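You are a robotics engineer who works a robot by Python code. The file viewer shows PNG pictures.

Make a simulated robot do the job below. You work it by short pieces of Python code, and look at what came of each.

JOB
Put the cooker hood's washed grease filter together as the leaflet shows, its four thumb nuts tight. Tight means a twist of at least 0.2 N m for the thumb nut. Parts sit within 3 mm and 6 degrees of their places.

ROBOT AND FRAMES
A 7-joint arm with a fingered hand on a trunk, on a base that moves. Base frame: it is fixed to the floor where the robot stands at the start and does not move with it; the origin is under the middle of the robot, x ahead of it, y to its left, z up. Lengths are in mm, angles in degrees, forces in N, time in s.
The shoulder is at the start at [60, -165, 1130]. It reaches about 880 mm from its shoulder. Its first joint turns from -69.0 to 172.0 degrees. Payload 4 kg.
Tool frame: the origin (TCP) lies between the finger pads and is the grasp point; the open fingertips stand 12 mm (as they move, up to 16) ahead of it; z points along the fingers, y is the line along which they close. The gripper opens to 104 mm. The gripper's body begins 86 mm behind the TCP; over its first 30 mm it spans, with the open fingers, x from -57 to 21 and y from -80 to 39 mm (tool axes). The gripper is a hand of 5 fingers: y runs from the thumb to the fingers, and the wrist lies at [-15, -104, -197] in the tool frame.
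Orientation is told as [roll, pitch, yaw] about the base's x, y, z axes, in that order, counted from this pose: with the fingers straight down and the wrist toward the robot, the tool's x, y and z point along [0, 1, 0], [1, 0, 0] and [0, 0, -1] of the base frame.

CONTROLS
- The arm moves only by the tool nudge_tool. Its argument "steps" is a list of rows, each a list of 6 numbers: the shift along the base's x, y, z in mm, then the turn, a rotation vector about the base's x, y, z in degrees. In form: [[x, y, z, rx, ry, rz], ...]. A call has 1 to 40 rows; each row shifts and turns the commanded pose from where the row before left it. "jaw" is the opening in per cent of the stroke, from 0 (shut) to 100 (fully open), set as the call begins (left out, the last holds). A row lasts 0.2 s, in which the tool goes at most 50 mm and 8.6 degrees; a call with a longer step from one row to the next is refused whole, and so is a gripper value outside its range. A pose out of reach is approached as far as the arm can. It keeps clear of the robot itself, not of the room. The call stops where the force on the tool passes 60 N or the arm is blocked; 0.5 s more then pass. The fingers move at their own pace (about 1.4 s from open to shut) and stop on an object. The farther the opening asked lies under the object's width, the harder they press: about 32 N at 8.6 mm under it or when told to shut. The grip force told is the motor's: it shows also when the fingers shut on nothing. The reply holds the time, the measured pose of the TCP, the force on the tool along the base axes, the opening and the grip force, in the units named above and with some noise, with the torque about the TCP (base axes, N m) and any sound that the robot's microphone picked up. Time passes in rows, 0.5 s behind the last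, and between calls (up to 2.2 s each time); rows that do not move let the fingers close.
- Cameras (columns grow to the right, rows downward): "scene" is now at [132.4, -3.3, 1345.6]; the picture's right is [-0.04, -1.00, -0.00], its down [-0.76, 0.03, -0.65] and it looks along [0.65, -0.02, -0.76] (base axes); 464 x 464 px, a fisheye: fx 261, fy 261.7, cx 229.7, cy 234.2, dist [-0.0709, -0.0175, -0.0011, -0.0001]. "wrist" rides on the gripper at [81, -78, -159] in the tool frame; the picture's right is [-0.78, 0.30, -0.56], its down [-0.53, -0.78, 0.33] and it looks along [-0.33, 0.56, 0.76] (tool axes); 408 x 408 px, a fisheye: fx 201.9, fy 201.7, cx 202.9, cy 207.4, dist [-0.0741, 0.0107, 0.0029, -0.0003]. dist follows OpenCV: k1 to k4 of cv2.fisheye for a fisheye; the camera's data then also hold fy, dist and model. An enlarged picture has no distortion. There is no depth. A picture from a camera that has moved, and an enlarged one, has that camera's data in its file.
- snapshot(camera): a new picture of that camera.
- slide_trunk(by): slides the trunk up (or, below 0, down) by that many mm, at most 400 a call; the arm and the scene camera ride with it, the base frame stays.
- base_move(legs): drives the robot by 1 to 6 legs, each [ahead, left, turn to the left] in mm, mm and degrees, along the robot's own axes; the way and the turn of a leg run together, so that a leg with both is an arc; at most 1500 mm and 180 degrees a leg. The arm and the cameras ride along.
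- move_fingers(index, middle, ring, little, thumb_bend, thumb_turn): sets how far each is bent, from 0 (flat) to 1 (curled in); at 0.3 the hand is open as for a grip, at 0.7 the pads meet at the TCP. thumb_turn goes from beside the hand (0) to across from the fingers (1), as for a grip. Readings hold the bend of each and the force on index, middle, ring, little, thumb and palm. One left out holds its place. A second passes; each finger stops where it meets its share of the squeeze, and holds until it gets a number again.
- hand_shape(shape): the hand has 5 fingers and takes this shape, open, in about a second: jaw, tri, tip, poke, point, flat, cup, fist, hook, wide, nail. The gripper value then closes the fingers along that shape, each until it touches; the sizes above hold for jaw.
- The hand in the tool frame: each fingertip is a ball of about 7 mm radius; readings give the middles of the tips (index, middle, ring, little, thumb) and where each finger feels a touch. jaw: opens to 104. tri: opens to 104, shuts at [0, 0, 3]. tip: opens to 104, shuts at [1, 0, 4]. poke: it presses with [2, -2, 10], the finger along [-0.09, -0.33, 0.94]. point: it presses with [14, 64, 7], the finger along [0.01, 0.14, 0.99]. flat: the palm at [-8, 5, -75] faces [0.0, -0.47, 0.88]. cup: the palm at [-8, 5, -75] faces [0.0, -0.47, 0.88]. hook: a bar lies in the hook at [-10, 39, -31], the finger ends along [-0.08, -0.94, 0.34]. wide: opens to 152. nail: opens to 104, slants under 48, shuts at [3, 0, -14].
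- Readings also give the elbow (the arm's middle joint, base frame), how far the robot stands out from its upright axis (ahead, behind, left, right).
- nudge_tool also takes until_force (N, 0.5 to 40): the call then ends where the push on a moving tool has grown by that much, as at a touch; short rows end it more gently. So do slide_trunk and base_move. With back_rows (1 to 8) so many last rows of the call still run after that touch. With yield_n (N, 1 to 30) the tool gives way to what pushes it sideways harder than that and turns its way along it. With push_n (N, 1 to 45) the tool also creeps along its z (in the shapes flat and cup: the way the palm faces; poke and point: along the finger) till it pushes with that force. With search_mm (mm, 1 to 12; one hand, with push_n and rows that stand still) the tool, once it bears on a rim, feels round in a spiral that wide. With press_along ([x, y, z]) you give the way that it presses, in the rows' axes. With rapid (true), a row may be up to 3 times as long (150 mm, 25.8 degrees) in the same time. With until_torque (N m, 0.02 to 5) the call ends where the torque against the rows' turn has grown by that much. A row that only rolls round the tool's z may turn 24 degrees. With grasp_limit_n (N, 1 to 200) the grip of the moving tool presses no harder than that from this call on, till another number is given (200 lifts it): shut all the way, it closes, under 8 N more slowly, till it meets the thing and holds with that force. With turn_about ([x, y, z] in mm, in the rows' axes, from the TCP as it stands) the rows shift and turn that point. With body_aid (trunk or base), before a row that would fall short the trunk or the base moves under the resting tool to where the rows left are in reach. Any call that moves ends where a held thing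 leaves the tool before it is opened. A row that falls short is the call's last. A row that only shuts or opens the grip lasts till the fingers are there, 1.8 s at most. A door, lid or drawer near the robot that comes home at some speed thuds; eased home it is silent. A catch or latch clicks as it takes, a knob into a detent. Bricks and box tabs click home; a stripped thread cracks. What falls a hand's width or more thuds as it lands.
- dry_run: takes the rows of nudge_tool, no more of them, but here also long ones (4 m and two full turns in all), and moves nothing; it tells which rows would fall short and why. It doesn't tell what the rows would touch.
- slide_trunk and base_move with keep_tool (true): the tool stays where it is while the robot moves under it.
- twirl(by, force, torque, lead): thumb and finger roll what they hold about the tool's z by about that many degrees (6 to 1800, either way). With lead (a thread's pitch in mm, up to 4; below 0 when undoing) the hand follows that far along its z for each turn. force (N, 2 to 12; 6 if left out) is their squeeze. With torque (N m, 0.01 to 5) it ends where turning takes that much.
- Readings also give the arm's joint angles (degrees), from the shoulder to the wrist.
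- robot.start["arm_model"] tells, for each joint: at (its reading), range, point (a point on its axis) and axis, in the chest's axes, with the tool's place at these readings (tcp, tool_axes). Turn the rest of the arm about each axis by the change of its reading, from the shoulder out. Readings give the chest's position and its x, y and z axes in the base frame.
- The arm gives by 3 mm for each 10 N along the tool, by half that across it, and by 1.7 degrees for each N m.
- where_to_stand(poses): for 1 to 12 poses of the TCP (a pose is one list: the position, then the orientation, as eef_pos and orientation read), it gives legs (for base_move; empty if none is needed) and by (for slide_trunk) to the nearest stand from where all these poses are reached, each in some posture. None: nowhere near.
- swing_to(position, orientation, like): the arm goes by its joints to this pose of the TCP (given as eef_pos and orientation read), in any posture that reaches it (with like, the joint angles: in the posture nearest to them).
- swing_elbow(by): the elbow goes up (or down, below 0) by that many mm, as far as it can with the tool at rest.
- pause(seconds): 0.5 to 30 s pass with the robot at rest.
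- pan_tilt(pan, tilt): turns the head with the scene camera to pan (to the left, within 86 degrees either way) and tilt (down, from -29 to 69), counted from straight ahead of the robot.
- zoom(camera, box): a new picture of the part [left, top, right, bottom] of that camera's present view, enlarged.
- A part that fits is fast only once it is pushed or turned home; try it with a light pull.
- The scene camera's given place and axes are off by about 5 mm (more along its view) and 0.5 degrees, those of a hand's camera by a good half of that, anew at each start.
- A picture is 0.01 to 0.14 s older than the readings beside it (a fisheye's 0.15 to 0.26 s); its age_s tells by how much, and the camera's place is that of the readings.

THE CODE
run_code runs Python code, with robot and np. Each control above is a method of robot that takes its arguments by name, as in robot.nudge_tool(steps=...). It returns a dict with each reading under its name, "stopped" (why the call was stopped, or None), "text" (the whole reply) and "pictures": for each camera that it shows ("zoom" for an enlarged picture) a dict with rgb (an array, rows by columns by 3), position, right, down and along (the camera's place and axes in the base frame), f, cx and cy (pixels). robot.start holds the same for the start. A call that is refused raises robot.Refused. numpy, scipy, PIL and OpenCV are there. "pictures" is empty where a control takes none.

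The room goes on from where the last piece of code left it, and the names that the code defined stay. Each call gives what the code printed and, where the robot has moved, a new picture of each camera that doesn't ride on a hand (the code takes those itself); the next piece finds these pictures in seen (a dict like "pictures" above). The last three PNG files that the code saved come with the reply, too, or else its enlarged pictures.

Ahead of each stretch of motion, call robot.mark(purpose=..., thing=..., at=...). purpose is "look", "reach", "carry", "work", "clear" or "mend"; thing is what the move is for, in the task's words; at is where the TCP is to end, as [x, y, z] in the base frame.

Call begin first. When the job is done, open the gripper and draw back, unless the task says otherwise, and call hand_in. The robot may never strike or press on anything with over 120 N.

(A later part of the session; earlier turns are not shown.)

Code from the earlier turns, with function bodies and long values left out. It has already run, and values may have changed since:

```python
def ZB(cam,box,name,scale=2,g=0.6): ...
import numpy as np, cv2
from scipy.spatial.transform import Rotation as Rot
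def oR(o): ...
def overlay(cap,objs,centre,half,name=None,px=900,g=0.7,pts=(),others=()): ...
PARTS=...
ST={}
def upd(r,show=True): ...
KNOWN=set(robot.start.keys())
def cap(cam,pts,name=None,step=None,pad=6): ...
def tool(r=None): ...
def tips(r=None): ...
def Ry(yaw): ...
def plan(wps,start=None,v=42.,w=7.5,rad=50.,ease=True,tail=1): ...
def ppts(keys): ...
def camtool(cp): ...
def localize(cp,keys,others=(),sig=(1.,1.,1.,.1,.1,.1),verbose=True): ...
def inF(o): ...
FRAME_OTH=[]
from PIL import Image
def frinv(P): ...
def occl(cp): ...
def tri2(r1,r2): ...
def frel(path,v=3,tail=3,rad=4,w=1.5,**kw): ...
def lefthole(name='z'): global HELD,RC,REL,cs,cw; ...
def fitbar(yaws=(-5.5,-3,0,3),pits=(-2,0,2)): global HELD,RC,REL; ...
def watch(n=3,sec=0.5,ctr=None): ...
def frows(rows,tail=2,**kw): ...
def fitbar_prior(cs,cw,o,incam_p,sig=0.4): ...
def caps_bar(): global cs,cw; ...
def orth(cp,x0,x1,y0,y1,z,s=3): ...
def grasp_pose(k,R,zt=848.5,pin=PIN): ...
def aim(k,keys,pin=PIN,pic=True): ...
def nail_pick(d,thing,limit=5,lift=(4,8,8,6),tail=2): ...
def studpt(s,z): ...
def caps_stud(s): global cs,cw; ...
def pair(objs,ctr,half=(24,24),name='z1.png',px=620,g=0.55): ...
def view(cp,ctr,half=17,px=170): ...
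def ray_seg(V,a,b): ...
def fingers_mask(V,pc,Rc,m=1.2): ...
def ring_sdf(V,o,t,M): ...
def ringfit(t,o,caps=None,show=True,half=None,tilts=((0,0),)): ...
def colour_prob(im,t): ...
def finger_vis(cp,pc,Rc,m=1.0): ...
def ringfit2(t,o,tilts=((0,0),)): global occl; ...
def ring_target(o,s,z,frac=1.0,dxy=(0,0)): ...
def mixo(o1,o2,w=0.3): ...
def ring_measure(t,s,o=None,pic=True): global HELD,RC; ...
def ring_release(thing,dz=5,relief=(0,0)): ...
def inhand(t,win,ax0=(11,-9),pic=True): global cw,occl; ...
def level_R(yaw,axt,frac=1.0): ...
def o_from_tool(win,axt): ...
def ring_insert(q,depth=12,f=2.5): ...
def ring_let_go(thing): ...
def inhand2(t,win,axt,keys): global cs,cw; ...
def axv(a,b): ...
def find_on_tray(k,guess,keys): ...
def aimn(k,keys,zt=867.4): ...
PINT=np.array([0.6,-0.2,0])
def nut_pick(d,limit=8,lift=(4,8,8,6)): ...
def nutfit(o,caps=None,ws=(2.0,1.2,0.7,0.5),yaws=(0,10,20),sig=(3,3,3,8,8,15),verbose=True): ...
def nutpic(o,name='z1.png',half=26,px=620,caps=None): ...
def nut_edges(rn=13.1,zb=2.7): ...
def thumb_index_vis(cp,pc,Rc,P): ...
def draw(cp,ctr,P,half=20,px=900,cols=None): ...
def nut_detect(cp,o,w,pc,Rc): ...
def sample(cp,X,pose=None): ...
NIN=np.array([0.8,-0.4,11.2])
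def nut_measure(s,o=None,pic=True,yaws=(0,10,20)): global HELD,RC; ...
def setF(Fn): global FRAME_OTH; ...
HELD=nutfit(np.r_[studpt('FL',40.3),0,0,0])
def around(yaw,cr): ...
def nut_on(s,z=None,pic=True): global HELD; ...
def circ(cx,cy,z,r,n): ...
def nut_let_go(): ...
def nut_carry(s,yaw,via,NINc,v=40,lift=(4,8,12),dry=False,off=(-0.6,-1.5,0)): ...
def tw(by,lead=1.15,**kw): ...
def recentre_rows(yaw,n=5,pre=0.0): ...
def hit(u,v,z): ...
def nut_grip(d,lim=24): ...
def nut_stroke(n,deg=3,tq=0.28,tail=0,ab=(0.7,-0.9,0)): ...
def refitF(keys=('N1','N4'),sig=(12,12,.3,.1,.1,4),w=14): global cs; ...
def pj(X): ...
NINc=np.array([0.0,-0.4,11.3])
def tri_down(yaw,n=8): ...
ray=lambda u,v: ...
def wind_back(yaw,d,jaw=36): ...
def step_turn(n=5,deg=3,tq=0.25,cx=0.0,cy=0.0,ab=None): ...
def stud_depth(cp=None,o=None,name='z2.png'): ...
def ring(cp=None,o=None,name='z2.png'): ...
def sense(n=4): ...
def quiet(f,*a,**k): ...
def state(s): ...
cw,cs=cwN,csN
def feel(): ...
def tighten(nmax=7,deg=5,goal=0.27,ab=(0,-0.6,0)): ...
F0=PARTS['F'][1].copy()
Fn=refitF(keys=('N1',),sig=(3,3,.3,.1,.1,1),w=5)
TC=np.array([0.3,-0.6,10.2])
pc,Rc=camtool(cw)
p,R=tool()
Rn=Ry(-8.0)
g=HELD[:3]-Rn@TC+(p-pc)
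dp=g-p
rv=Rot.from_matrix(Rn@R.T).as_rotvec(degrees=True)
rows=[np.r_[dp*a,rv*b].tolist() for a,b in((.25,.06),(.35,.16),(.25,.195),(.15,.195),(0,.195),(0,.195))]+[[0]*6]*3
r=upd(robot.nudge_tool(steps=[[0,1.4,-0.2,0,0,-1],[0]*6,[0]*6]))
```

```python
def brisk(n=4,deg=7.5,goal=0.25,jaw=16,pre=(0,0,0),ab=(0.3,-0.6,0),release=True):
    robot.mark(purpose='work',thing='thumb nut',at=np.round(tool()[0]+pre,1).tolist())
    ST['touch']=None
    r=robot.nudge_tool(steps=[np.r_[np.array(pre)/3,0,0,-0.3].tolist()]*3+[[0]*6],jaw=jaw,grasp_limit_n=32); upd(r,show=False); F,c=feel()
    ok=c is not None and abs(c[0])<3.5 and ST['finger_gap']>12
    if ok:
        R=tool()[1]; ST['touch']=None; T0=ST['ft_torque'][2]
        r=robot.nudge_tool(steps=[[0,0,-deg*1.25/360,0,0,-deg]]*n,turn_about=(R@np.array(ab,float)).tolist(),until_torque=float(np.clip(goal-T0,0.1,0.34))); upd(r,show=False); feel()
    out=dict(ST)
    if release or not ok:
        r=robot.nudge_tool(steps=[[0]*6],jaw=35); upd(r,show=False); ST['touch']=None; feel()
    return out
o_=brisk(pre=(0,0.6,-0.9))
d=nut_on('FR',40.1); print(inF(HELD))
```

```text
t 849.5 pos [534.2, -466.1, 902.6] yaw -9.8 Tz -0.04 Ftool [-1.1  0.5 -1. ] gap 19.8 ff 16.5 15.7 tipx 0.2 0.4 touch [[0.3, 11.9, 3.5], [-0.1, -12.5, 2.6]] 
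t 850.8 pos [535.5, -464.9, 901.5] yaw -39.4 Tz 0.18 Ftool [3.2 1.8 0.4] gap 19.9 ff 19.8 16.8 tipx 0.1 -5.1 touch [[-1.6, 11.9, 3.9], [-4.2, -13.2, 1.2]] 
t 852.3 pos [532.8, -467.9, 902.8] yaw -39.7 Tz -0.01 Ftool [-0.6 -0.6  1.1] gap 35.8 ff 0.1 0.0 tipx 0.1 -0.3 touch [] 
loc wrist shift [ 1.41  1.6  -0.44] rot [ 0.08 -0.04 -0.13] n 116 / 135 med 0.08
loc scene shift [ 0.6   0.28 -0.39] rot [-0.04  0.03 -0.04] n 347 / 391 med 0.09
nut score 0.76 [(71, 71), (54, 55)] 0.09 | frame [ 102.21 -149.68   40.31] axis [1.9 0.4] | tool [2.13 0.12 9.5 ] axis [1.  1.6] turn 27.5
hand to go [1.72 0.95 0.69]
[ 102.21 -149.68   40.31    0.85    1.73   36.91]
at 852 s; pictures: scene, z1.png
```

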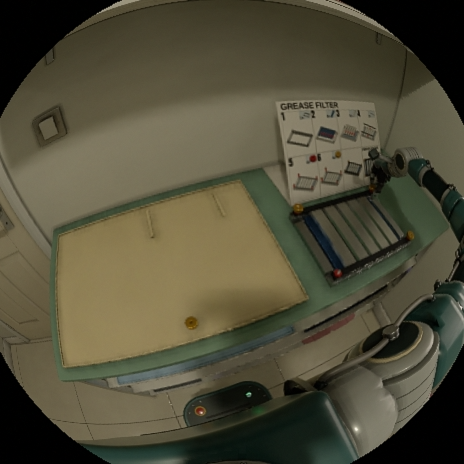

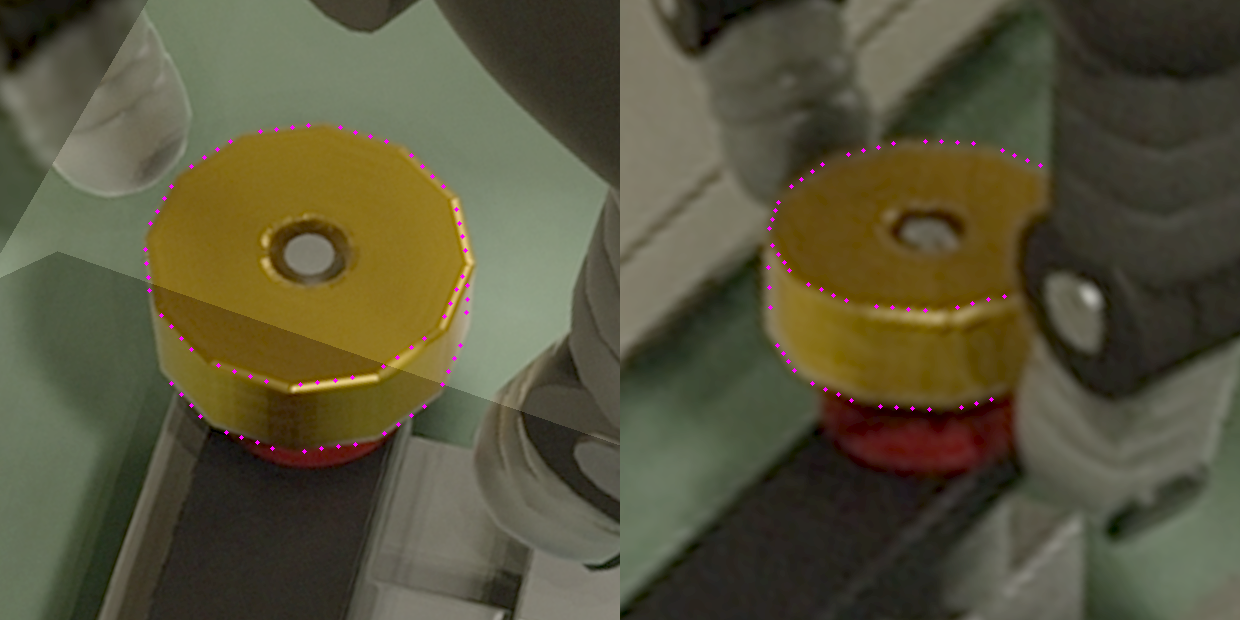

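```python
def to_flats(s,yaw,lead_in=(0,0,0)):
    pc,Rc=camtool(cw); p,R=tool(); Rn=Ry(yaw); g=HELD[:3]-Rn@TC+(p-pc); dp=g-p+np.array(lead_in)
    rv=Rot.from_matrix(Rn@R.T).as_rotvec(degrees=True); m=max(2,int(np.ceil(np.linalg.norm(rv)/8.4)))
    robot.mark(purpose='work',thing='thumb nut',at=np.round(g,1).tolist())
    r=upd(robot.nudge_tool(steps=[np.r_[dp/m,rv/m].tolist()]*m+[[0]*6]*2)); print('aimed',g)
    d=nut_on(s,40.1); print(inF(HELD)); return d
# the hand lags its commanded pose here, so the commanded pose is only shifted a little
pc,Rc=camtool(cw); p,R=tool(); dp=HELD[:3]-Ry(-16)@TC-pc
d=to_flats('FR',-16,lead_in=-0.7*dp)
```

```text
t 853.6 stop: None | pos [533.3, -467.5, 902.7] [-0.1, 0.0, -16.0] F [-0.5, 0.0, 0.7] T [-0.02, 0.0, -0.02] gap 36.1 0.1 ff [0.1, 0.0, 0.0, 0.0, 0.0, 0.1] q [ 33.  86. -41.  61. 106. -47. -24.]
    {'mean force': [-0.21, 0.04, -0.18], "joints allow a turn about the tool's z of": [130.0, -30.0]}
aimed [ 534.74 -466.83  903.49]
loc wrist shift [1.81 1.49 0.74] rot [-0.03  0.05  0.18] n 114 / 125 med 0.12
loc scene shift [ 0.21  0.46 -0.46] rot [-0.03  0.02 -0.06] n 339 / 392 med 0.09
nut score 0.78 [(69, 70), (72, 74)] 0.07 | frame [ 102.53 -150.32   39.92] axis [1.8 0.9] | tool [ 0.96  0.35 10.78] axis [1.2 1.6] turn 28.5
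hand to go [ 1.09  0.37 -0.58]
[ 102.53 -150.32   39.92   -0.59    1.95    7.86]
at 854 s; pictures: scene, z1.png
```

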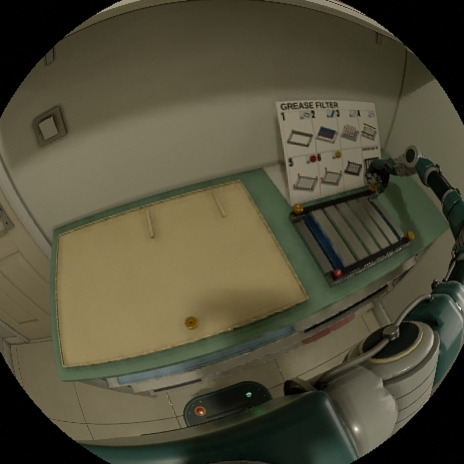

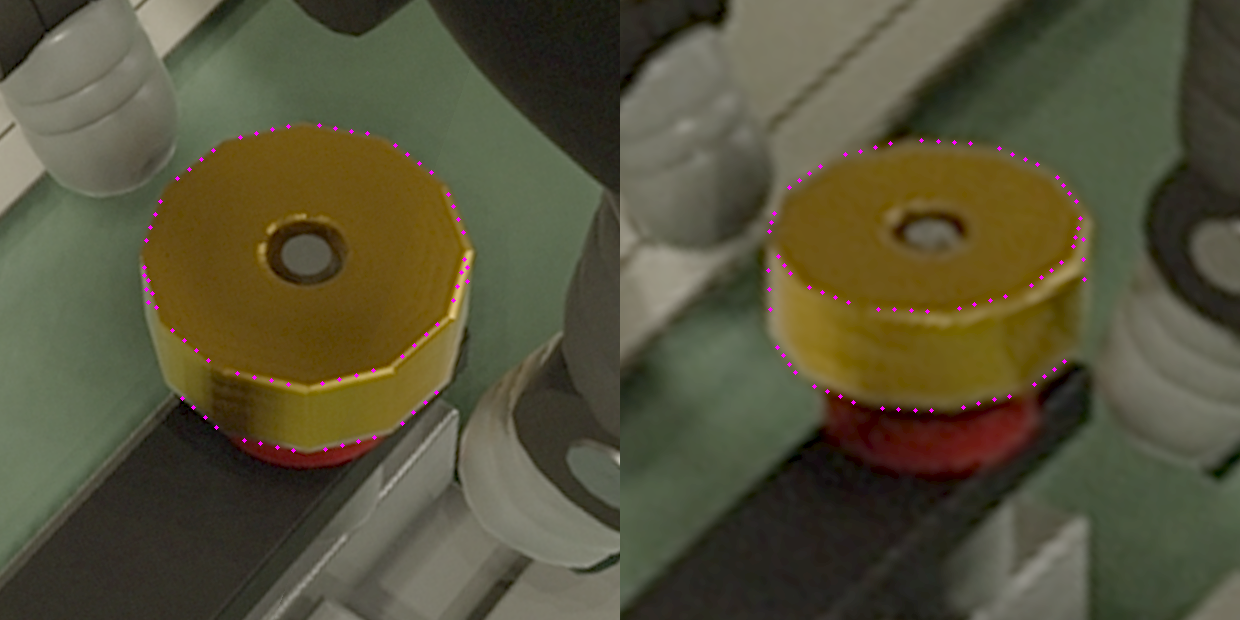

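```python
o_=brisk(n=5,deg=8,goal=0.27,jaw=14,pre=(0,-0.2,-0.5))
d=nut_on('FR',40.1); print(inF(HELD))
```

```text
t 854.8 pos [533.2, -467.6, 902.5] yaw -16.9 Tz -0.07 Ftool [-0.2 -0.  -0.5] gap 21.5 ff 27.3 27.2 tipx 0.3 0.9 touch [[0.7, 12.8, 2.9], [-0.2, -13.6, 1.8]] 
t 856.3 pos [535.5, -467.1, 902.4] yaw -56.7 Tz 0.23 Ftool [ 4.   1.1 -0.3] gap 18.8 ff 28.5 26.0 tipx 2.0 -5.7 touch [[0.4, 11.3, 3.0], [-4.6, -13.4, 1.4]] 
t 857.8 pos [533.3, -467.3, 902.4] yaw -56.8 Tz 0.0 Ftool [ 1.4 -1.   0.4] gap 38.6 ff 0.0 0.0 tipx -0.5 -0.3 touch [] 
loc wrist shift [ 1.73  1.49 -0.51] rot [-0.   -0.01  0.  ] n 125 / 142 med 0.13
loc scene shift [ 0.46  0.18 -0.38] rot [-0.04  0.02 -0.03] n 348 / 384 med 0.1
nut score 0.77 [(71, 71), (30, 31)] 0.07 | frame [ 102.15 -149.75   40.25] axis [1.3 0.8] | tool [ 1.83 -0.22  9.36] axis [ 1.5 -0.1] turn 11.6
hand to go [1.49 0.51 0.84]
[ 102.15 -149.75   40.25   -0.26    1.49   20.98]
at 858 s; pictures: scene, z1.png
```

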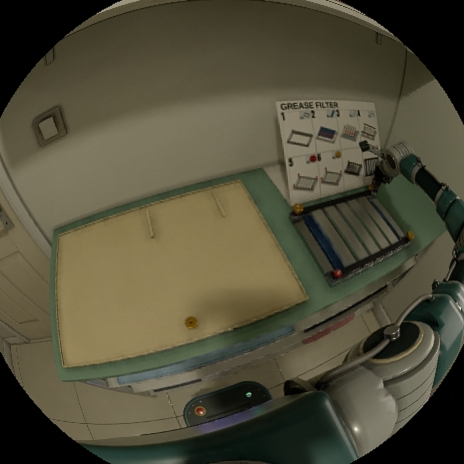

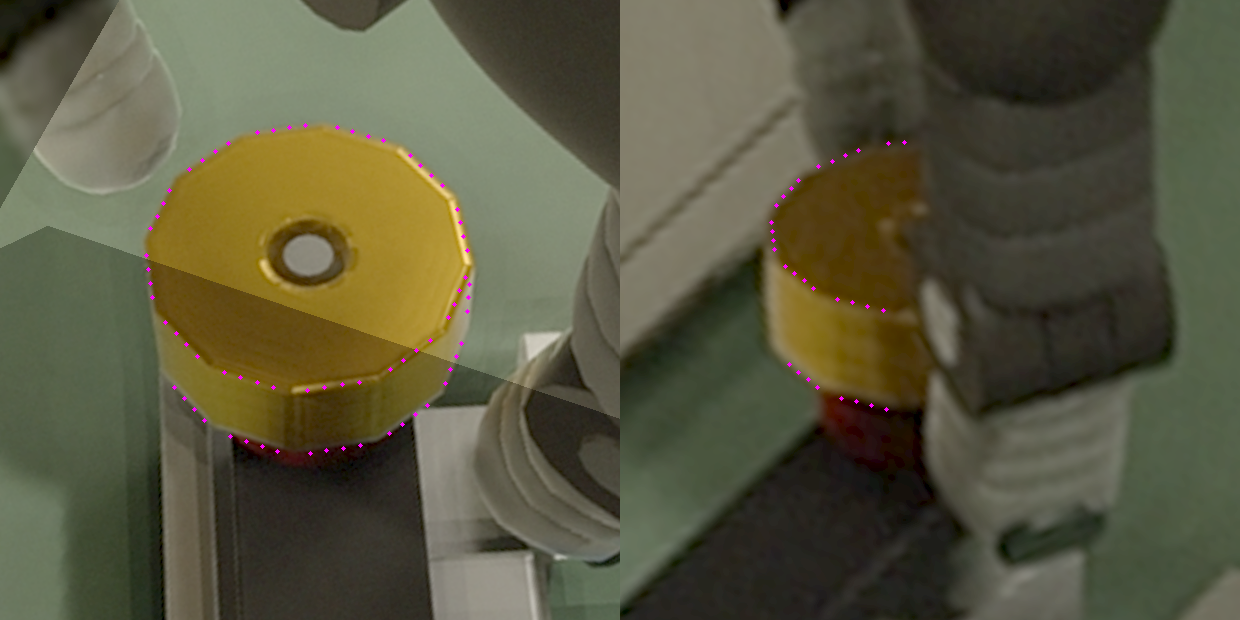

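```python
pc,Rc=camtool(cw); p,R=tool(); dp=HELD[:3]-Ry(-3)@TC-pc
d=to_flats('FR',-3,lead_in=-0.9*dp)
```

```text
t 859.8 stop: None | pos [533.8, -467.6, 902.5] [0.0, -0.5, -3.4] F [0.3, 0.4, 0.4] T [0.0, -0.01, 0.01] gap 38.6 0.1 ff [0.0, 0.0, 0.0, 0.0, 0.0, 0.0] q [ 35.  82. -36.  52. 111. -56. -45.]
    {'mean force': [-0.42, 0.06, 0.42], "joints allow a turn about the tool's z of": [150.0, -20.0]}
aimed [ 535.26 -466.4   903.24]
loc wrist shift [ 2.25  2.73 -0.67] rot [ 0.04 -0.04 -0.02] n 89 / 97 med 0.09
loc scene shift [ 0.85  0.05 -0.47] rot [-0.04  0.   -0.03] n 338 / 392 med 0.1
nut score 0.79 [(69, 70), (67, 71)] 0.05 | frame [ 102.09 -149.58   40.57] axis [1.6 0.4] | tool [ 2.   -0.61  8.99] axis [0.3 2.2] turn 10.9
hand to go [0.07 1.7  1.21]
[ 102.09 -149.58   40.57    0.12    1.61   20.29]
at 860 s; pictures: scene, z1.png
```

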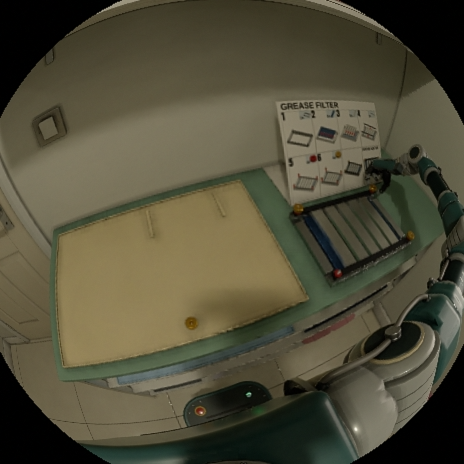

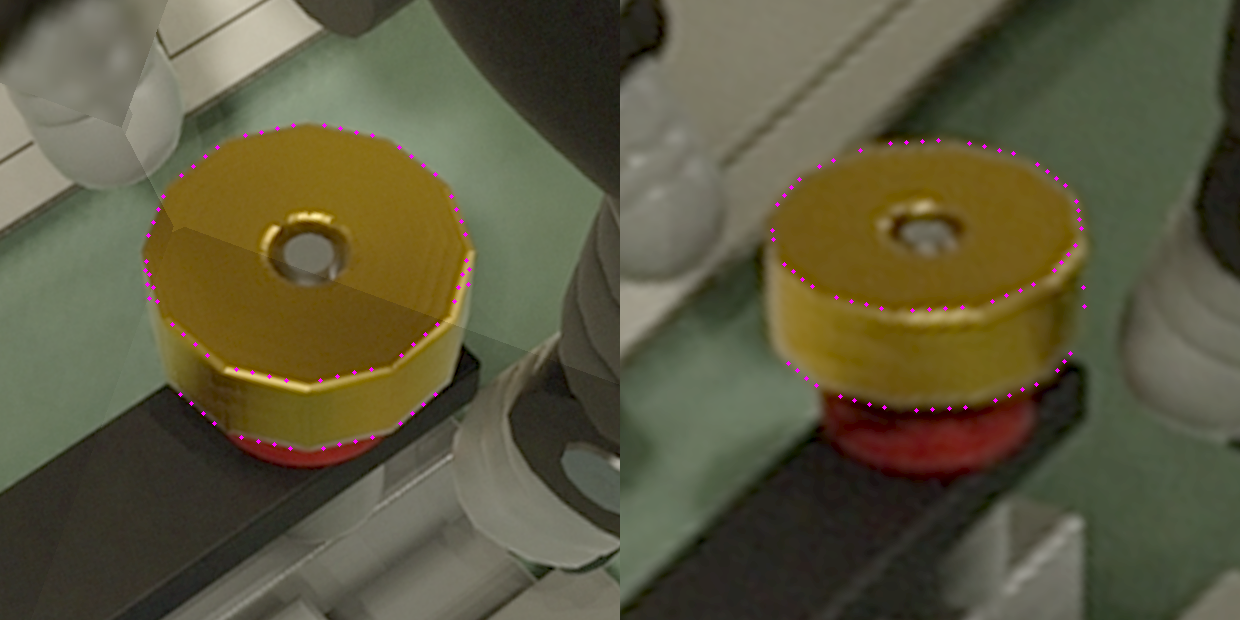

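```python
o_=brisk(n=5,deg=8.4,goal=0.28,jaw=14,pre=(0,0.4,0.4))
d=nut_on('FR',40.1); print(inF(HELD))
```

```text
t 861.1 pos [533.9, -467.6, 902.8] yaw -3.9 Tz -0.03 Ftool [0.2 0.1 0.4] gap 20.0 ff 28.0 28.2 tipx 0.3 -1.4 touch [[0.3, 12.9, 2.9], [-0.2, -12.1, 2.5]] 
t 863.4 pos [530.0, -471.2, 902.7] yaw -46.1 Tz 0.09 Ftool [-6.9 -0.4 -0.2] gap 18.4 ff 18.0 19.4 tipx 0.7 -0.5 touch [[0.6, 11.5, 3.1], [1.2, -12.1, 2.0]] 
t 865.3 pos [530.7, -470.3, 902.3] yaw -45.9 Tz 0.0 Ftool [-0.8 -0.3  1.1] gap 38.6 ff 0.0 0.0 tipx -0.1 0.4 touch [] 
loc wrist shift [ 0.8   1.98 -1.09] rot [ 0.07 -0.01 -0.03] n 102 / 121 med 0.1
loc scene shift [ 0.88  0.49 -0.28] rot [-0.02  0.06  0.06] n 351 / 391 med 0.09
nut score 0.78 [(71, 71), (53, 55)] 0.08 | frame [ 102.09 -149.64   40.2 ] axis [ 1.2 -0.3] | tool [ 6.43 -1.35  9.62] axis [-0.1  1.4] turn 25.2
hand to go [3.9  4.79 0.51]
[ 102.09 -149.64   40.2     0.92    0.81   34.61]
at 865 s; pictures: scene, z1.png
```

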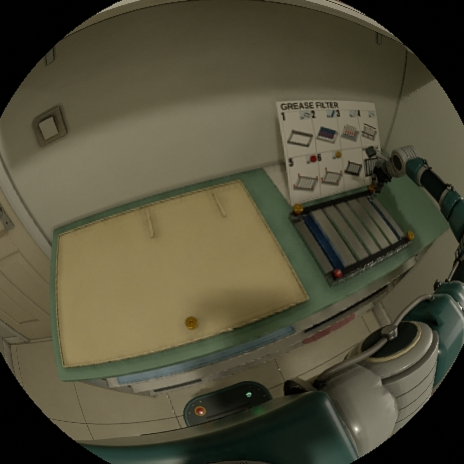

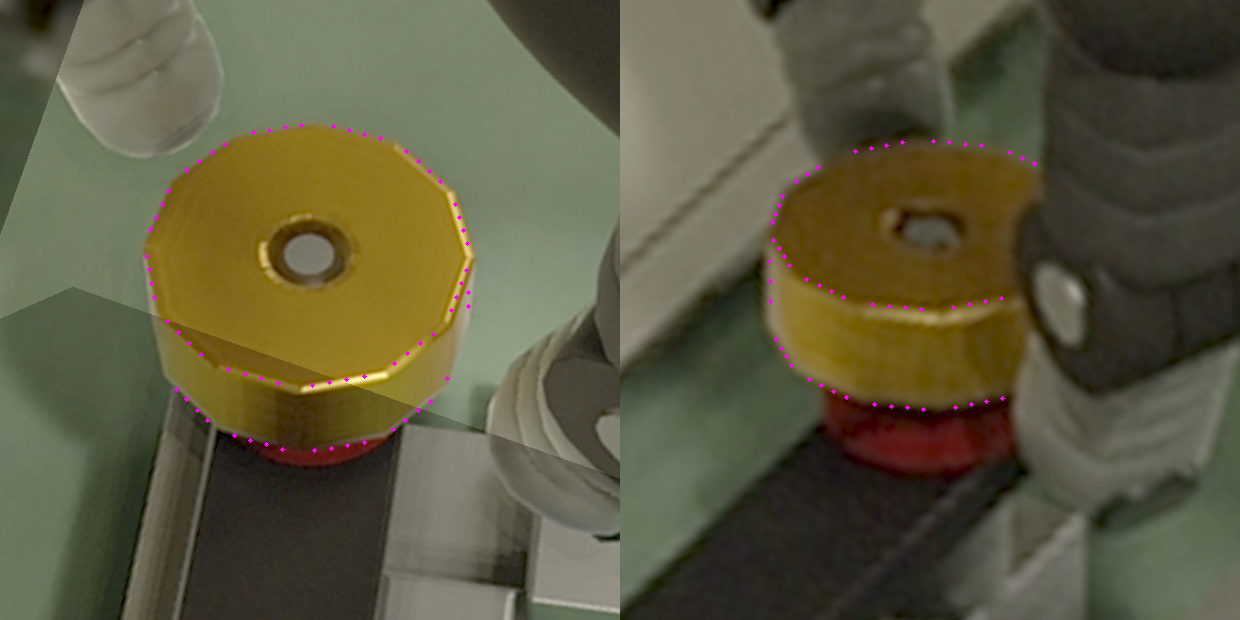

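```python
print({k:v for k,v in ST.items() if k not in KNOWN})
im=stud_depth()
Fn=refitF(keys=('N1',),sig=(3,3,.3,.1,.1,1),w=5); print(Fn,PARTS['F'][1]); setF(Fn)
localize(cs,['F'],others=FRAME_OTH)
ims=[]
for s in('FL','FR','NR'):
    o=nutfit(np.r_[studpt(s,40),0,0,0],caps=[cs],sig=(.15,.15,3,.5,.5,15))
    im,_=overlay(cs,[],studpt(s,41),(22,22),None,420,g=0.55); ims.append(np.array(im))
Image.fromarray(np.concatenate(ims,1)).save('z1.png')
```

```text
{"joints allow a turn about the tool's z of": [100.0, -60.0], 'touch': None, 'stopped in row 8': "the force on the tool changed by as much as was asked; the commanded pose now lies on the row's line, as far along as the tool got", 'stopped in row 6': "the force on the tool changed by as much as was asked; the commanded pose now lies on the row's line, as far along as the tool got", 'mean force': [-1.36, -0.94, 0.06], 'stopped in row 9': "the force on the tool changed by as much as was asked; the commanded pose now lies on the row's line, as far along as the tool got", 'stopped in row 7': "the force on the tool changed by as much as was asked; the commanded pose now lies on the row's line, as far along as the tool got", 'stopped in row 17': "the force on the tool changed by as much as was asked; the commanded pose now lies on the row's line, as far along as the tool got", 'stopped in row 12': "the force on the tool changed by as much as was asked; the commanded pose now lies on the row's line, as far along as the tool got", 'fingers rolled': 1080.0, 'strokes': 26, 'stopped in row 13': 'the held thing left the tool; the commanded pose is now the measured one', 'stopped in row 5': 'the torque grew by the amount asked; the commanded pose is now the measured one', 'stopped in row 1': 'the held thing left the tool; the commanded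 pose is now the measured one', 'stopped in row 3': 'the held thing left the tool; the commanded pose is now the measured one'}
stud centre on top plane -0.05 0.33 radius 1.87 tan 0.71 depth 0.47
loc scene shift [ 0.15  0.09 -0.24] rot [-0.   -0.01  0.01] n 48 / 48 med 0.16
(array([ 459.56, -297.9 ,  852.19,    0.01,   -0.09,   -9.25]), np.float64(0.7156131000231235))
(array([ 459.53, -297.99,  852.22,    0.03,   -0.09,   -9.28]), array([0.08, 0.15, 0.17, 0.03, 0.04, 0.02]), [(352, 393, 0.09)])
[ 459.53 -297.99  852.      0.      0.     -9.28] [ 459.21 -298.15  852.      0.      0.     -9.4 ]
loc scene shift [ 0.79  0.26 -0.58] rot [-0.05  0.03 -0.03] n 354 / 391 med 0.09
nut score 0.75 [(70, 74)] 0.07 | frame [102.28 149.67  39.78] axis [-1.9  1.5] | tool [ 246.81 -180.37    6.57] axis [-0.5 -2.1] turn 1.5
nut score 0.79 [(56, 57)] 0.06 | frame [ 102.41 -149.72   39.97] axis [ 1.1 -0. ] | tool [ 7.27 -0.81  9.84] axis [-0.   1.2] turn 23.7
nut score 0.72 [(68, 74)] 0.06 | frame [-102.37 -149.75   39.94] axis [-0.5  1.3] | tool [-115.51 -164.7    10.33] axis [ 0.2 -0.9] turn 2.9
at 865 s; pictures: z2.png, z1.png
```

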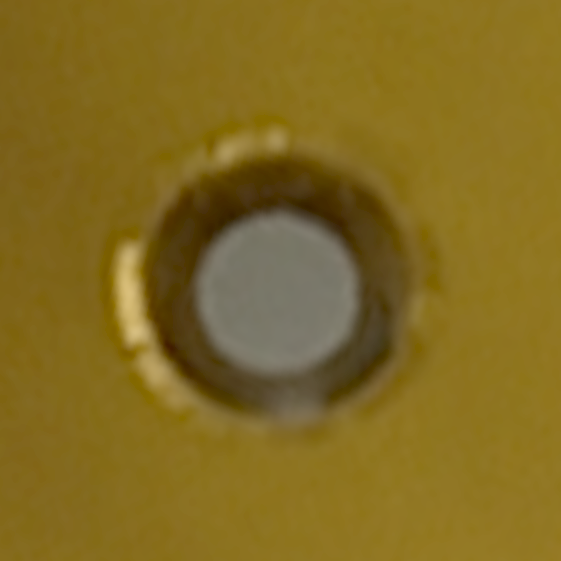

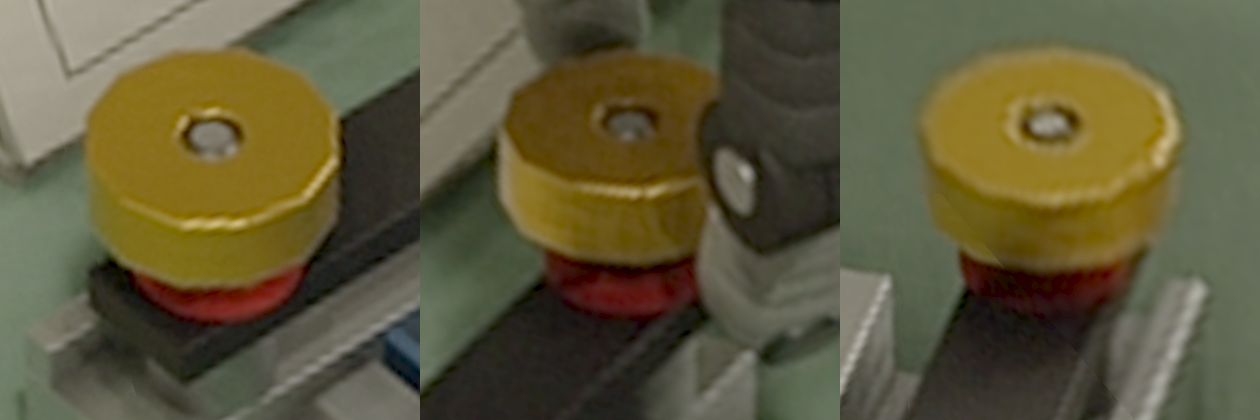

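```python
print([k for k in KNOWN])
p0,R0=tool(); print(studpt('NL',57))
for yaw in(60,75,90):
    Rg=Ry(yaw); g=grasp_pose('N1',Rg,zt=867.4,pin=PINT)+[-0.5,-2.0,0]; hov=g+[0,0,18]
    wps=[(p0+[0,0,35],R0),(np.r_[520,-400,955],None),(np.r_[545,-20,955],None),(np.r_[hov[:2],935]+[10,-14,0],Rg),(hov,Rg)]
    rows=plan(wps,v=44,w=8.2,rad=45,tail=0)
    Rp=Ry(70); h=studpt('NL',57.0)-Rp@NINc
    rows2=plan([(g+[0,0,50],Rg),(np.r_[470,130,950],None),(np.r_[450,-40,950],None),(np.r_[h[:2],950],Rp),(h,Rp)],start=(g,Rg),v=40,rad=30,tail=0)
    print(yaw,len(rows),len(rows2),robot.dry_run(steps=rows+[[0,0,-18,0,0,0]]+rows2+[[0,0,-16,0,0,0],[0,0,0,0,0,-45]])['text'])
```

```text
['fingertips', 't', 'eef_pos', 'stands out', 'finger_force', 'chest position', 'pictures', 'stopped', 'chest axes', 'contact_force', 'elbow', 'joint angles', 'orientation', 'finger_gap', 'robot x, y, heading', 'trunk travel left (down, up)', 'text', 'ft_torque', 'finger forces', 'shape', 'head pan, tilt', 'bend', 'arm_model']
[ 382.66 -133.71  909.  ]
60 19 13 every row is in reach
fingertips at the last pose, as now bent (base frame): [[408.0, -120.0, 901.0], [387.0, -140.0, 952.0], [390.0, -157.0, 962.0], [393.0, -167.0, 968.0], [361.0, -142.0, 902.0]]
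75 19 13 every row is in reach
fingertips at the last pose, as now bent (base frame): [[408.0, -120.0, 900.0], [387.0, -140.0, 952.0], [390.0, -156.0, 962.0], [393.0, -167.0, 968.0], [361.0, -142.0, 901.0]]
90 20 13 every row is in reach
fingertips at the last pose, as now bent (base frame): [[408.0, -120.0, 901.0], [387.0, -140.0, 952.0], [390.0, -156.0, 962.0], [393.0, -167.0, 968.0], [361.0, -141.0, 902.0]]
at 865 s; pictures: scene
```

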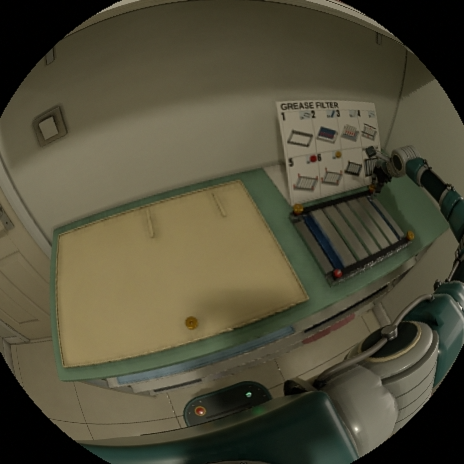

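```python
csn=cap('scene',ppts(['N1']),step=55); localize(csn,['N1'])
o=nutfit(np.r_[PARTS['N1'][1][:3],0,0,0],caps=[csn],sig=(1,1,.3,.5,.5,15))
turn=np.degrees(np.arctan2(*(oR(o)[:,0][[1,0]])))%30; yaw=min([turn+15+30*k for k in range(5)],key=lambda a:abs(a-75)); print(turn,yaw)
Rg=Ry(yaw); g=grasp_pose('N1',Rg,zt=867.4,pin=PINT)+[-0.5,-2.0,0]; hov=g+[0,0,18]
wps=[(p0+[0,0,35],R0),(np.r_[520,-400,955],None),(np.r_[545,-20,955],None),(np.r_[hov[:2],935]+[10,-14,0],Rg),(hov,Rg)]
robot.mark(purpose='clear',thing='thumb nut',at=np.round(p0+[0,0,22],1).tolist())
r=upd(robot.nudge_tool(steps=[[0,0,8,0,0,0],[0,0,14,0,0,0]]))
rows=plan(wps[1:],v=44,w=8.2,rad=45,tail=3); t=robot.dry_run(steps=rows)['text']; print(np.round(rows[:4],1),t)
if t.startswith('every row'):
    robot.mark(purpose='reach',thing='thumb nut',at=np.round(g,1).tolist())
    r=upd(robot.nudge_tool(steps=rows)); print(r['fingertips'])
    d,cw=aimn('N1',['N1'])
```

```text
loc scene shift [ 0.03  0.09 -0.15] rot [-0.   -0.01  0.  ] n 48 / 48 med 0.17
nut score 0.89 [(71, 71)] 0.03 | frame [-83.06 490.94   4.44] axis [ 2.6 -0.1] | tool [ 409.22 -533.46   38.37] axis [0.9 2.4] turn 13.3
13.348354338328548 88.34835433832855
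t 866.9 stop: None | pos [534.1, -466.5, 922.7] [-0.2, -0.1, -46.0] F [-0.6, -0.4, 0.2] T [0.02, 0.03, -0.03] gap 38.6 0.2 ff [0.0, 0.0, 0.1, 0.0, 0.0, 0.0] q [ 32.  90. -40.  74.  73. -49.  31.]
    {"joints allow a turn about the tool's z of": [110.0, -70.0]}
[[-3.8 18.   8.7  0.   0.   4.1]
 [-6.3 37.  15.4  0.   0.   8.2]
 [-1.7 39.8  7.5  0.   0.   8.2]
 [ 2.3 40.6  0.7  0.   0.   8.2]] every row is in reach
fingertips at the last pose, as now bent (base frame): [[458.0, 223.0, 883.0], [466.0, 193.0, 934.0], [481.0, 190.0, 943.0], [492.0, 188.0, 949.0], [456.0, 172.0, 884.0]]
t 871.8 stop: None | pos [456.3, 198.8, 888.6] [0.0, -0.4, 88.0] F [-0.1, -0.6, -0.2] T [0.01, 0.0, -0.02] gap 38.6 0.0 ff [0.0, 0.0, 0.1, 0.0, 0.0, 0.0] q [ 42.  49. -56. 134.  79. -72. -23.]
    {'mean force': [0.06, -0.12, -0.28], "joints allow a turn about the tool's z of": [30.0, -200.0]}
[[-0.1, 25.1, 4.2], [-8.4, -3.8, -47.1], [-24.8, -6.5, -56.2], [-35.9, -8.5, -61.6], [-0.2, -26.3, 2.7]]
loc wrist shift [-0.44  0.49  0.01] rot [ 0.01  0.   -0.  ] n 41 / 41 med 0.14
tool by camera [457.29 199.78 887.45] reading [456.3 198.8 888.6] part in tool [ 0.33 -0.09 31.04] tips mid [-0.15 -0.6   3.45] to go [  0.26   0.22 -20.05]
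at 872 s; pictures: scene, z1.png
```

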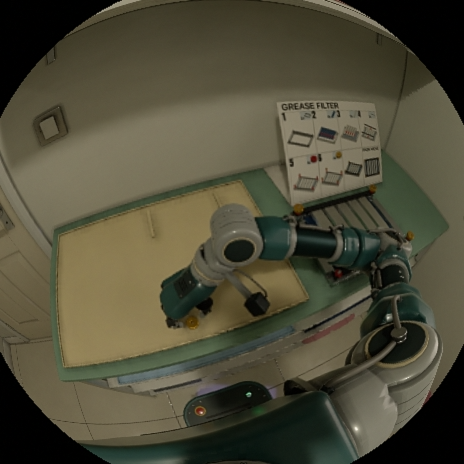

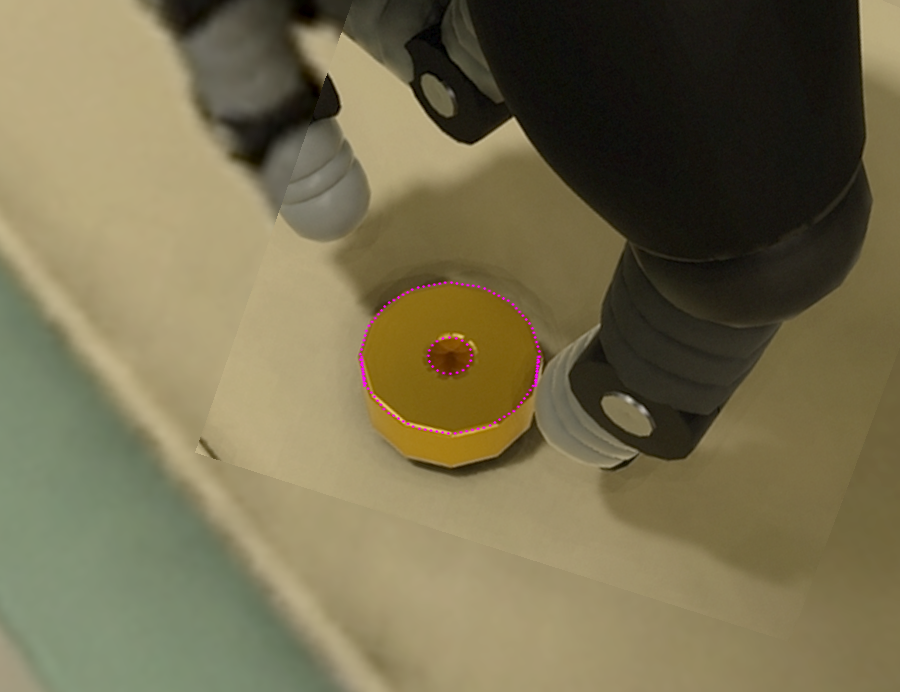

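```python
robot.mark(purpose='reach',thing='thumb nut',at=np.round(tool()[0]+d,1).tolist())
ok=nut_pick(d,lift=None); print(ok)
cw=cap('wrist',np.r_[ppts(['N1']),tips()[[0,4]]],step=70); pc,Rc=camtool(cw)
o=nutfit(np.r_[pc+Rc@NIN,0,0,0],caps=[cw],sig=(3,3,1,1,1,15)); nutpic(o,caps=[cw])
nut_carry('NL',72,[(460,150,948),(440,-30,950)],NINc,dry=True)
```

```text
t 873.5 stop: None | pos [457.7, 197.9, 868.1] [0.0, -0.4, 88.0] F [1.6, 0.8, 0.2] T [0.01, -0.03, -0.01] gap 38.6 0.1 ff [0.0, 0.1, 0.0, 0.0, 0.0, 0.0] q [ 40.  49. -57. 133.  77. -70. -25.]
    {"joints allow a turn about the tool's z of": [30.0, -200.0]}
t 875.2 stop: None | pos [458.1, 198.2, 867.8] [0.0, -0.4, 88.0] F [0.6, -0.9, -0.2] T [0.0, 0.0, 0.0] gap 23.3 7.6 ff [6.1, 0.0, 0.0, 0.0, 6.2, 0.0] q [ 40.  49. -57. 133.  77. -70. -25.]
    {'mean force': [-0.24, -0.08, 0.22], 'touch': [[0.8, 12.0, 2.7], None, None, None, [1.0, -12.7, 2.3]], "joints allow a turn about the tool's z of": [30.0, -200.0]}
[-0.4, 16.7, 2.7] [-0.2, -18.8, 2.2] [[0.8, 12.0, 2.7], None, None, None, [1.0, -12.7, 2.3]]
True
nut score 0.83 [(48, 51)] 0.03 | frame [-82.06 489.64   3.31] axis [ 1.5 -0. ] | tool [ 1.19 -0.19 10.02] axis [-1.4  0. ] turn 10.7
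[[  0.    0.    4.    0.    0.    0. ]
 [  0.    0.    8.    0.    0.    0. ]
 [  0.    0.   12.    0.    0.    0. ]
 [  0.1  -2.9  18.2   0.    0.    0. ]
 [  1.  -26.3  25.5  -0.    0.   -1.4]
 [ -1.2 -35.1  11.8  -0.    0.   -1.7]
 [ -3.9 -37.    1.3  -0.    0.   -1.7]
 [ -4.1 -37.    0.4  -0.    0.   -1.7]
 [ -4.1 -37.    0.4  -0.    0.   -1.7]
 [ -4.8 -36.9   0.4  -0.    0.   -1.7]
 [-12.  -35.2   0.2  -0.    0.   -1.7]
 [-17.8 -32.7   0.   -0.    0.   -1.7]
 [-18.  -32.6  -0.3  -0.    0.   -1.7]
 [-10.6 -19.3 -11.4  -0.    0.   -0.8]
 [ -0.6  -1.  -11.    0.    0.    0. ]
 [  0.    0.   -5.    0.    0.    0. ]
 [  0.    0.   -2.    0.    0.    0. ]
 [  0.    0.    0.    0.    0.    0. ]
 [  0.    0.    0.    0.    0.    0. ]
 [  0.    0.    0.    0.    0.    0. ]]
every row is in reach
fingertips at the last pose, as now bent (base frame): [[386.0, -119.0, 917.0], [388.0, -140.0, 972.0], [403.0, -149.0, 980.0], [413.0, -153.0, 986.0], [375.0, -153.0, 918.0]]
at 875 s; pictures: scene, z1.png
```

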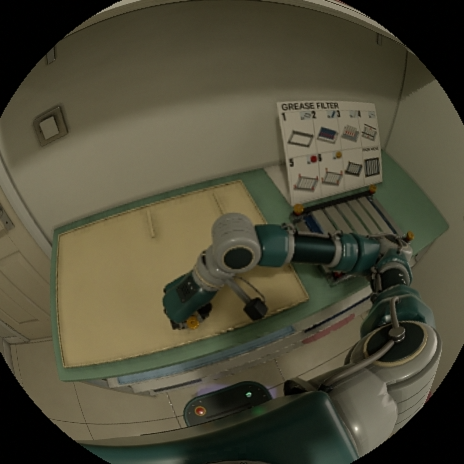

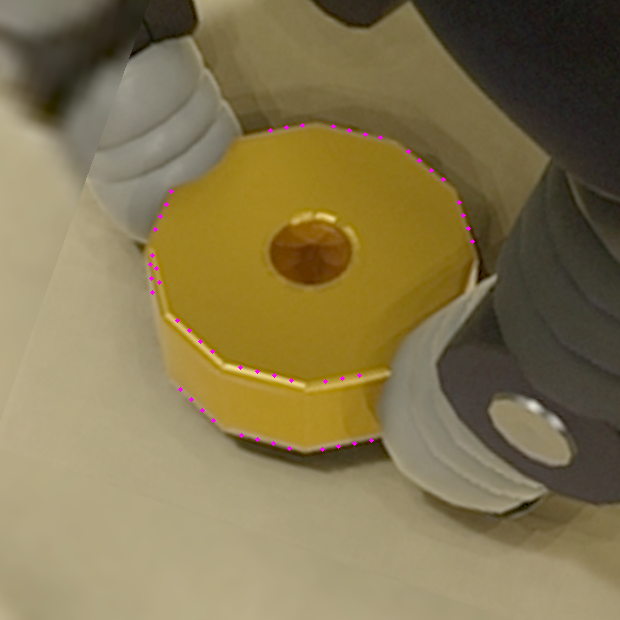

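```python
NINc=np.array([0.6,-0.2,11.0])
r=nut_carry('NL',72,[(460,150,948),(440,-30,950)],NINc,off=(-1.2,-0.8,0))
q=nut_measure('NL')
```

```text
t 879.4 stop: None | pos [379.8, -135.7, 919.9] [0.3, 0.2, 72.0] F [0.0, -0.3, 0.2] T [-0.03, 0.01, 0.02] gap 23.4 8.3 ff [6.0, 0.0, 0.1, 0.0, 6.1, 0.1] q [ 38. 114. -64. 119. 139. -56. -93.]
    {'mean force': [0.05, -0.04, -0.66], 'touch': [[-0.2, 11.8, 3.4], None, None, None, [0.7, -12.7, 3.1]], "joints allow a turn about the tool's z of": [80.0, -100.0]}
[-0.4, 16.7, 2.7] [0.6, -18.6, 3.0] [[-0.2, 11.8, 3.4], None, None, None, [0.7, -12.7, 3.1]]
loc wrist shift [1.07 0.48 0.17] rot [0.01 0.02 0.07] n 78 / 101 med 0.09
loc scene shift [-0.06  0.7   0.08] rot [-0.01  0.01 -0.04] n 235 / 270 med 0.08
nut score 0.75 [(46, 48), (39, 48)] 0.07 | frame [-103.97  149.29   55.62] axis [ 1.  -0.5] | tool [ 0.12  0.58 11.69] axis [-0.8 -0.6] turn 24.9
off stud (dx,dy) and z [-1.62 -0.45 55.62]
at 879 s; pictures: scene, z1.png
```

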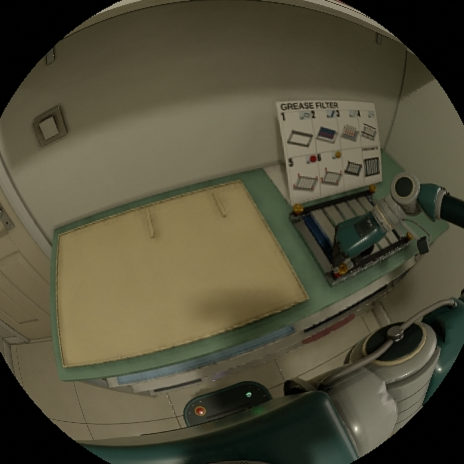

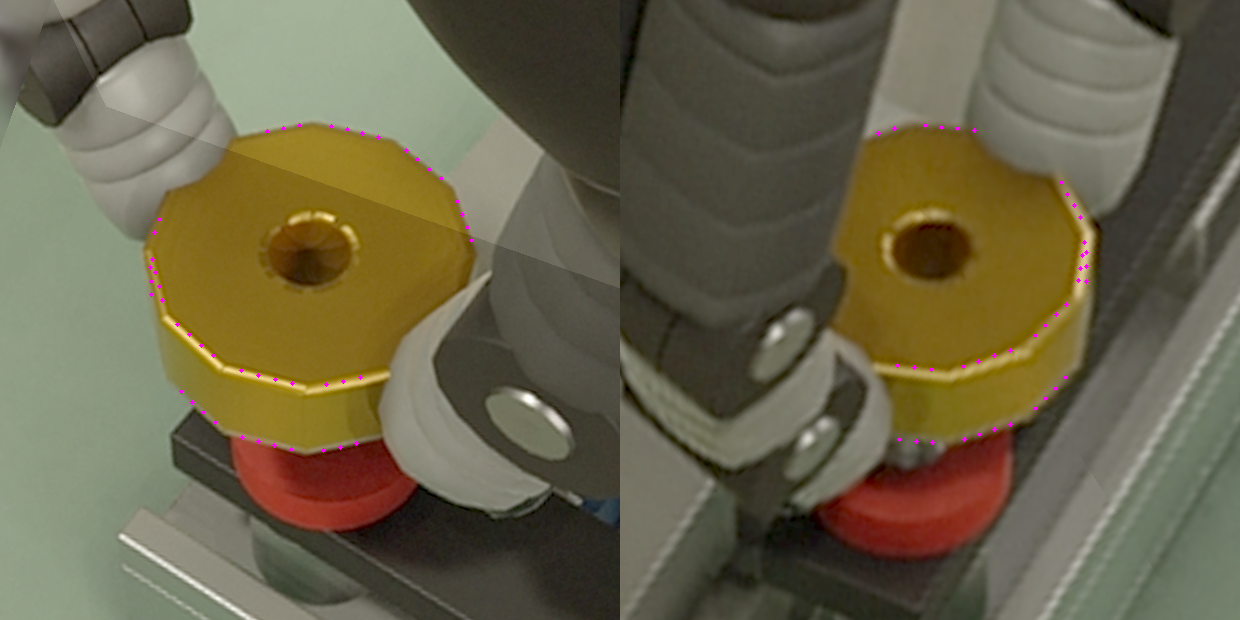

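```python
robot.mark(purpose='carry',thing='thumb nut',at=np.round(tool()[0]+[1.7,0.2,-11.5],1).tolist())
r=frows([(-q[0],-q[1],-0.3),(0,0,-1)]+[(0,0,-1.2)]*10,tail=0,until_force=2.5)
print(r['fingertips'][0],r['fingertips'][4],r.get('touch'))
q=nut_measure('NL','prev')
```

```text
t 882.4 stop: stopped in row 12: the force on the tool changed by as much as was asked; the commanded pose now lies on the row's line, as far along as the tool got | pos [382.5, -135.1, 907.5] [0.3, 0.2, 72.0] F [0.7, -1.1, 0.4] T [0.02, 0.01, 0.0] gap 17.2 7.6 ff [5.9, 0.0, 0.1, 0.0, 6.7, 0.0] q [ 38. 112. -65. 119. 138. -55. -94.]
    {'touch': [[1.4, 11.4, 4.1], None, None, None, [0.5, -13.4, 3.0]], "joints allow a turn about the tool's z of": [80.0, -140.0], 'stopped in row 12': "the force on the tool changed by as much as was asked; the commanded pose now lies on the row's line, as far along as the tool got"}
[1.9, 12.9, 4.6] [-0.5, -16.2, 2.9] [[1.4, 11.4, 4.1], None, None, None, [0.5, -13.4, 3.0]]
loc wrist shift [0.7  0.98 1.18] rot [ 0.03 -0.03  0.  ] n 108 / 130 med 0.1
loc scene shift [ 0.11 -0.27 -0.1 ] rot [-0.05 -0.03 -0.01] n 229 / 257 med 0.08
nut score 0.72 [(38, 40), (31, 39)] 0.04 | frame [-102.43  149.75   44.74] axis [ 1.  -0.8] | tool [ 0.12 -0.   12.38] axis [-0.7 -0.8] turn 25.5
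off stud (dx,dy) and z [-0.08  0.01 44.74]
at 882 s; pictures: scene, z1.png
```

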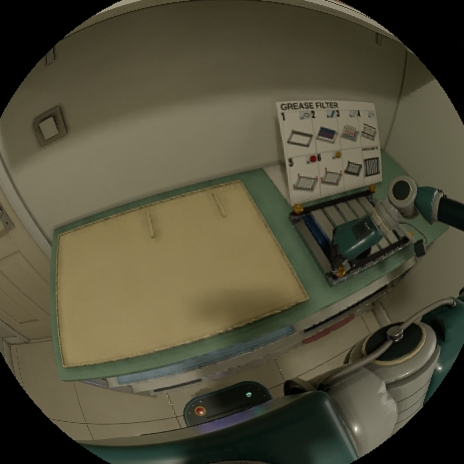

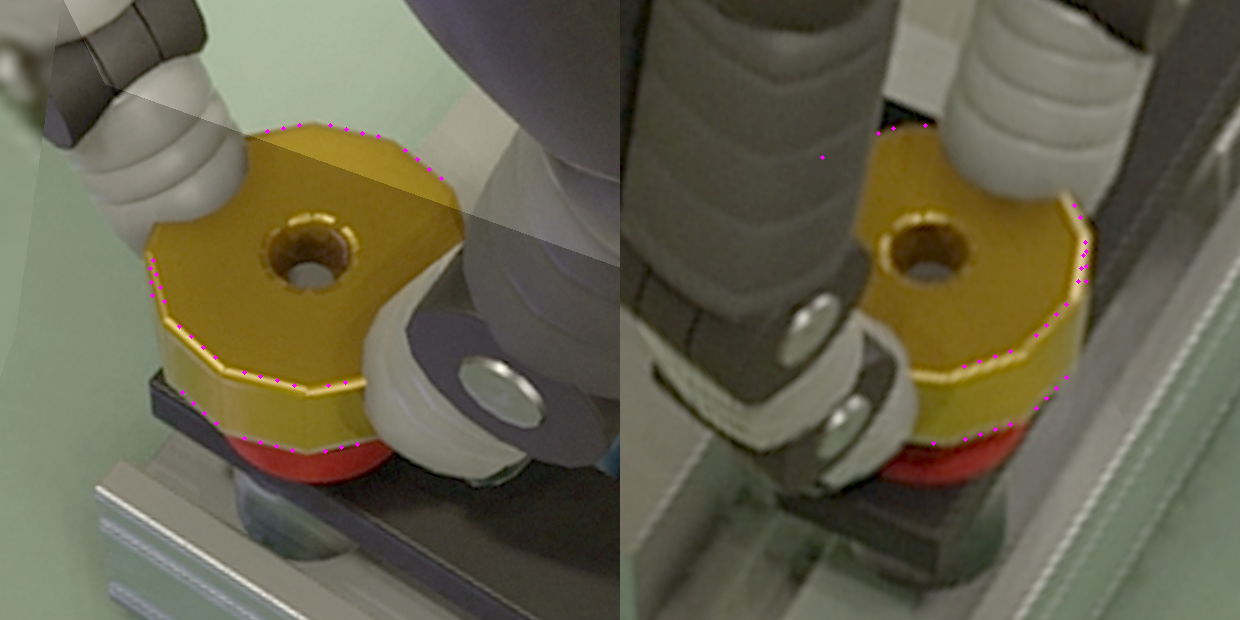

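```python
TC=np.array([0.3,-0.6,10.4])
robot.mark(purpose='work',thing='thumb nut',at=np.round(tool()[0]+[0,0,-4.2],1).tolist())
r=tw(1000,1.5)
d=nut_on('NL',41.2); im=stud_depth()
```

```text
t 930.1 stop: None | pos [382.8, -134.4, 904.5] [0.3, 0.2, 72.0] F [0.1, 0.4, -0.4] T [-0.03, -0.01, 0.01] gap 23.6 0.1 ff [0.4, 0.0, 0.0, 0.1, 0.6, 0.0] q [ 38. 112. -65. 118. 138. -54. -94.]
    {'touch': [[3.8, 12.5, 4.0], None, None, None, [-3.6, -14.5, 2.4]], 'fingers rolled': 1001.0, 'strokes': 24}
['touch: [[3.8, 12.5, 4.0], -, -, -, [-3.6, -14.5, 2.4]]', 'fingers rolled: 1001.0', 'strokes: 24']
loc wrist shift [-0.09  1.57  0.82] rot [ 0.03 -0.03  0.04] n 112 / 133 med 0.09
loc scene shift [ 0.18 -0.57 -0.39] rot [-0.04 -0.04  0.01] n 226 / 259 med 0.08
nut score 0.67 [(68, 71), (36, 54)] 0.05 | frame [-102.6   149.85   41.52] axis [ 1.3 -1.4] | tool [ 0.09  0.12 10.91] axis [-1.1 -1.4] turn 29.5
hand to go [ 0.41  0.62 -0.51]
stud centre on top plane 0.14 1.0 radius 1.89 tan 0.71 depth 1.41
at 930 s; pictures: scene, z1.png, z2.png
```

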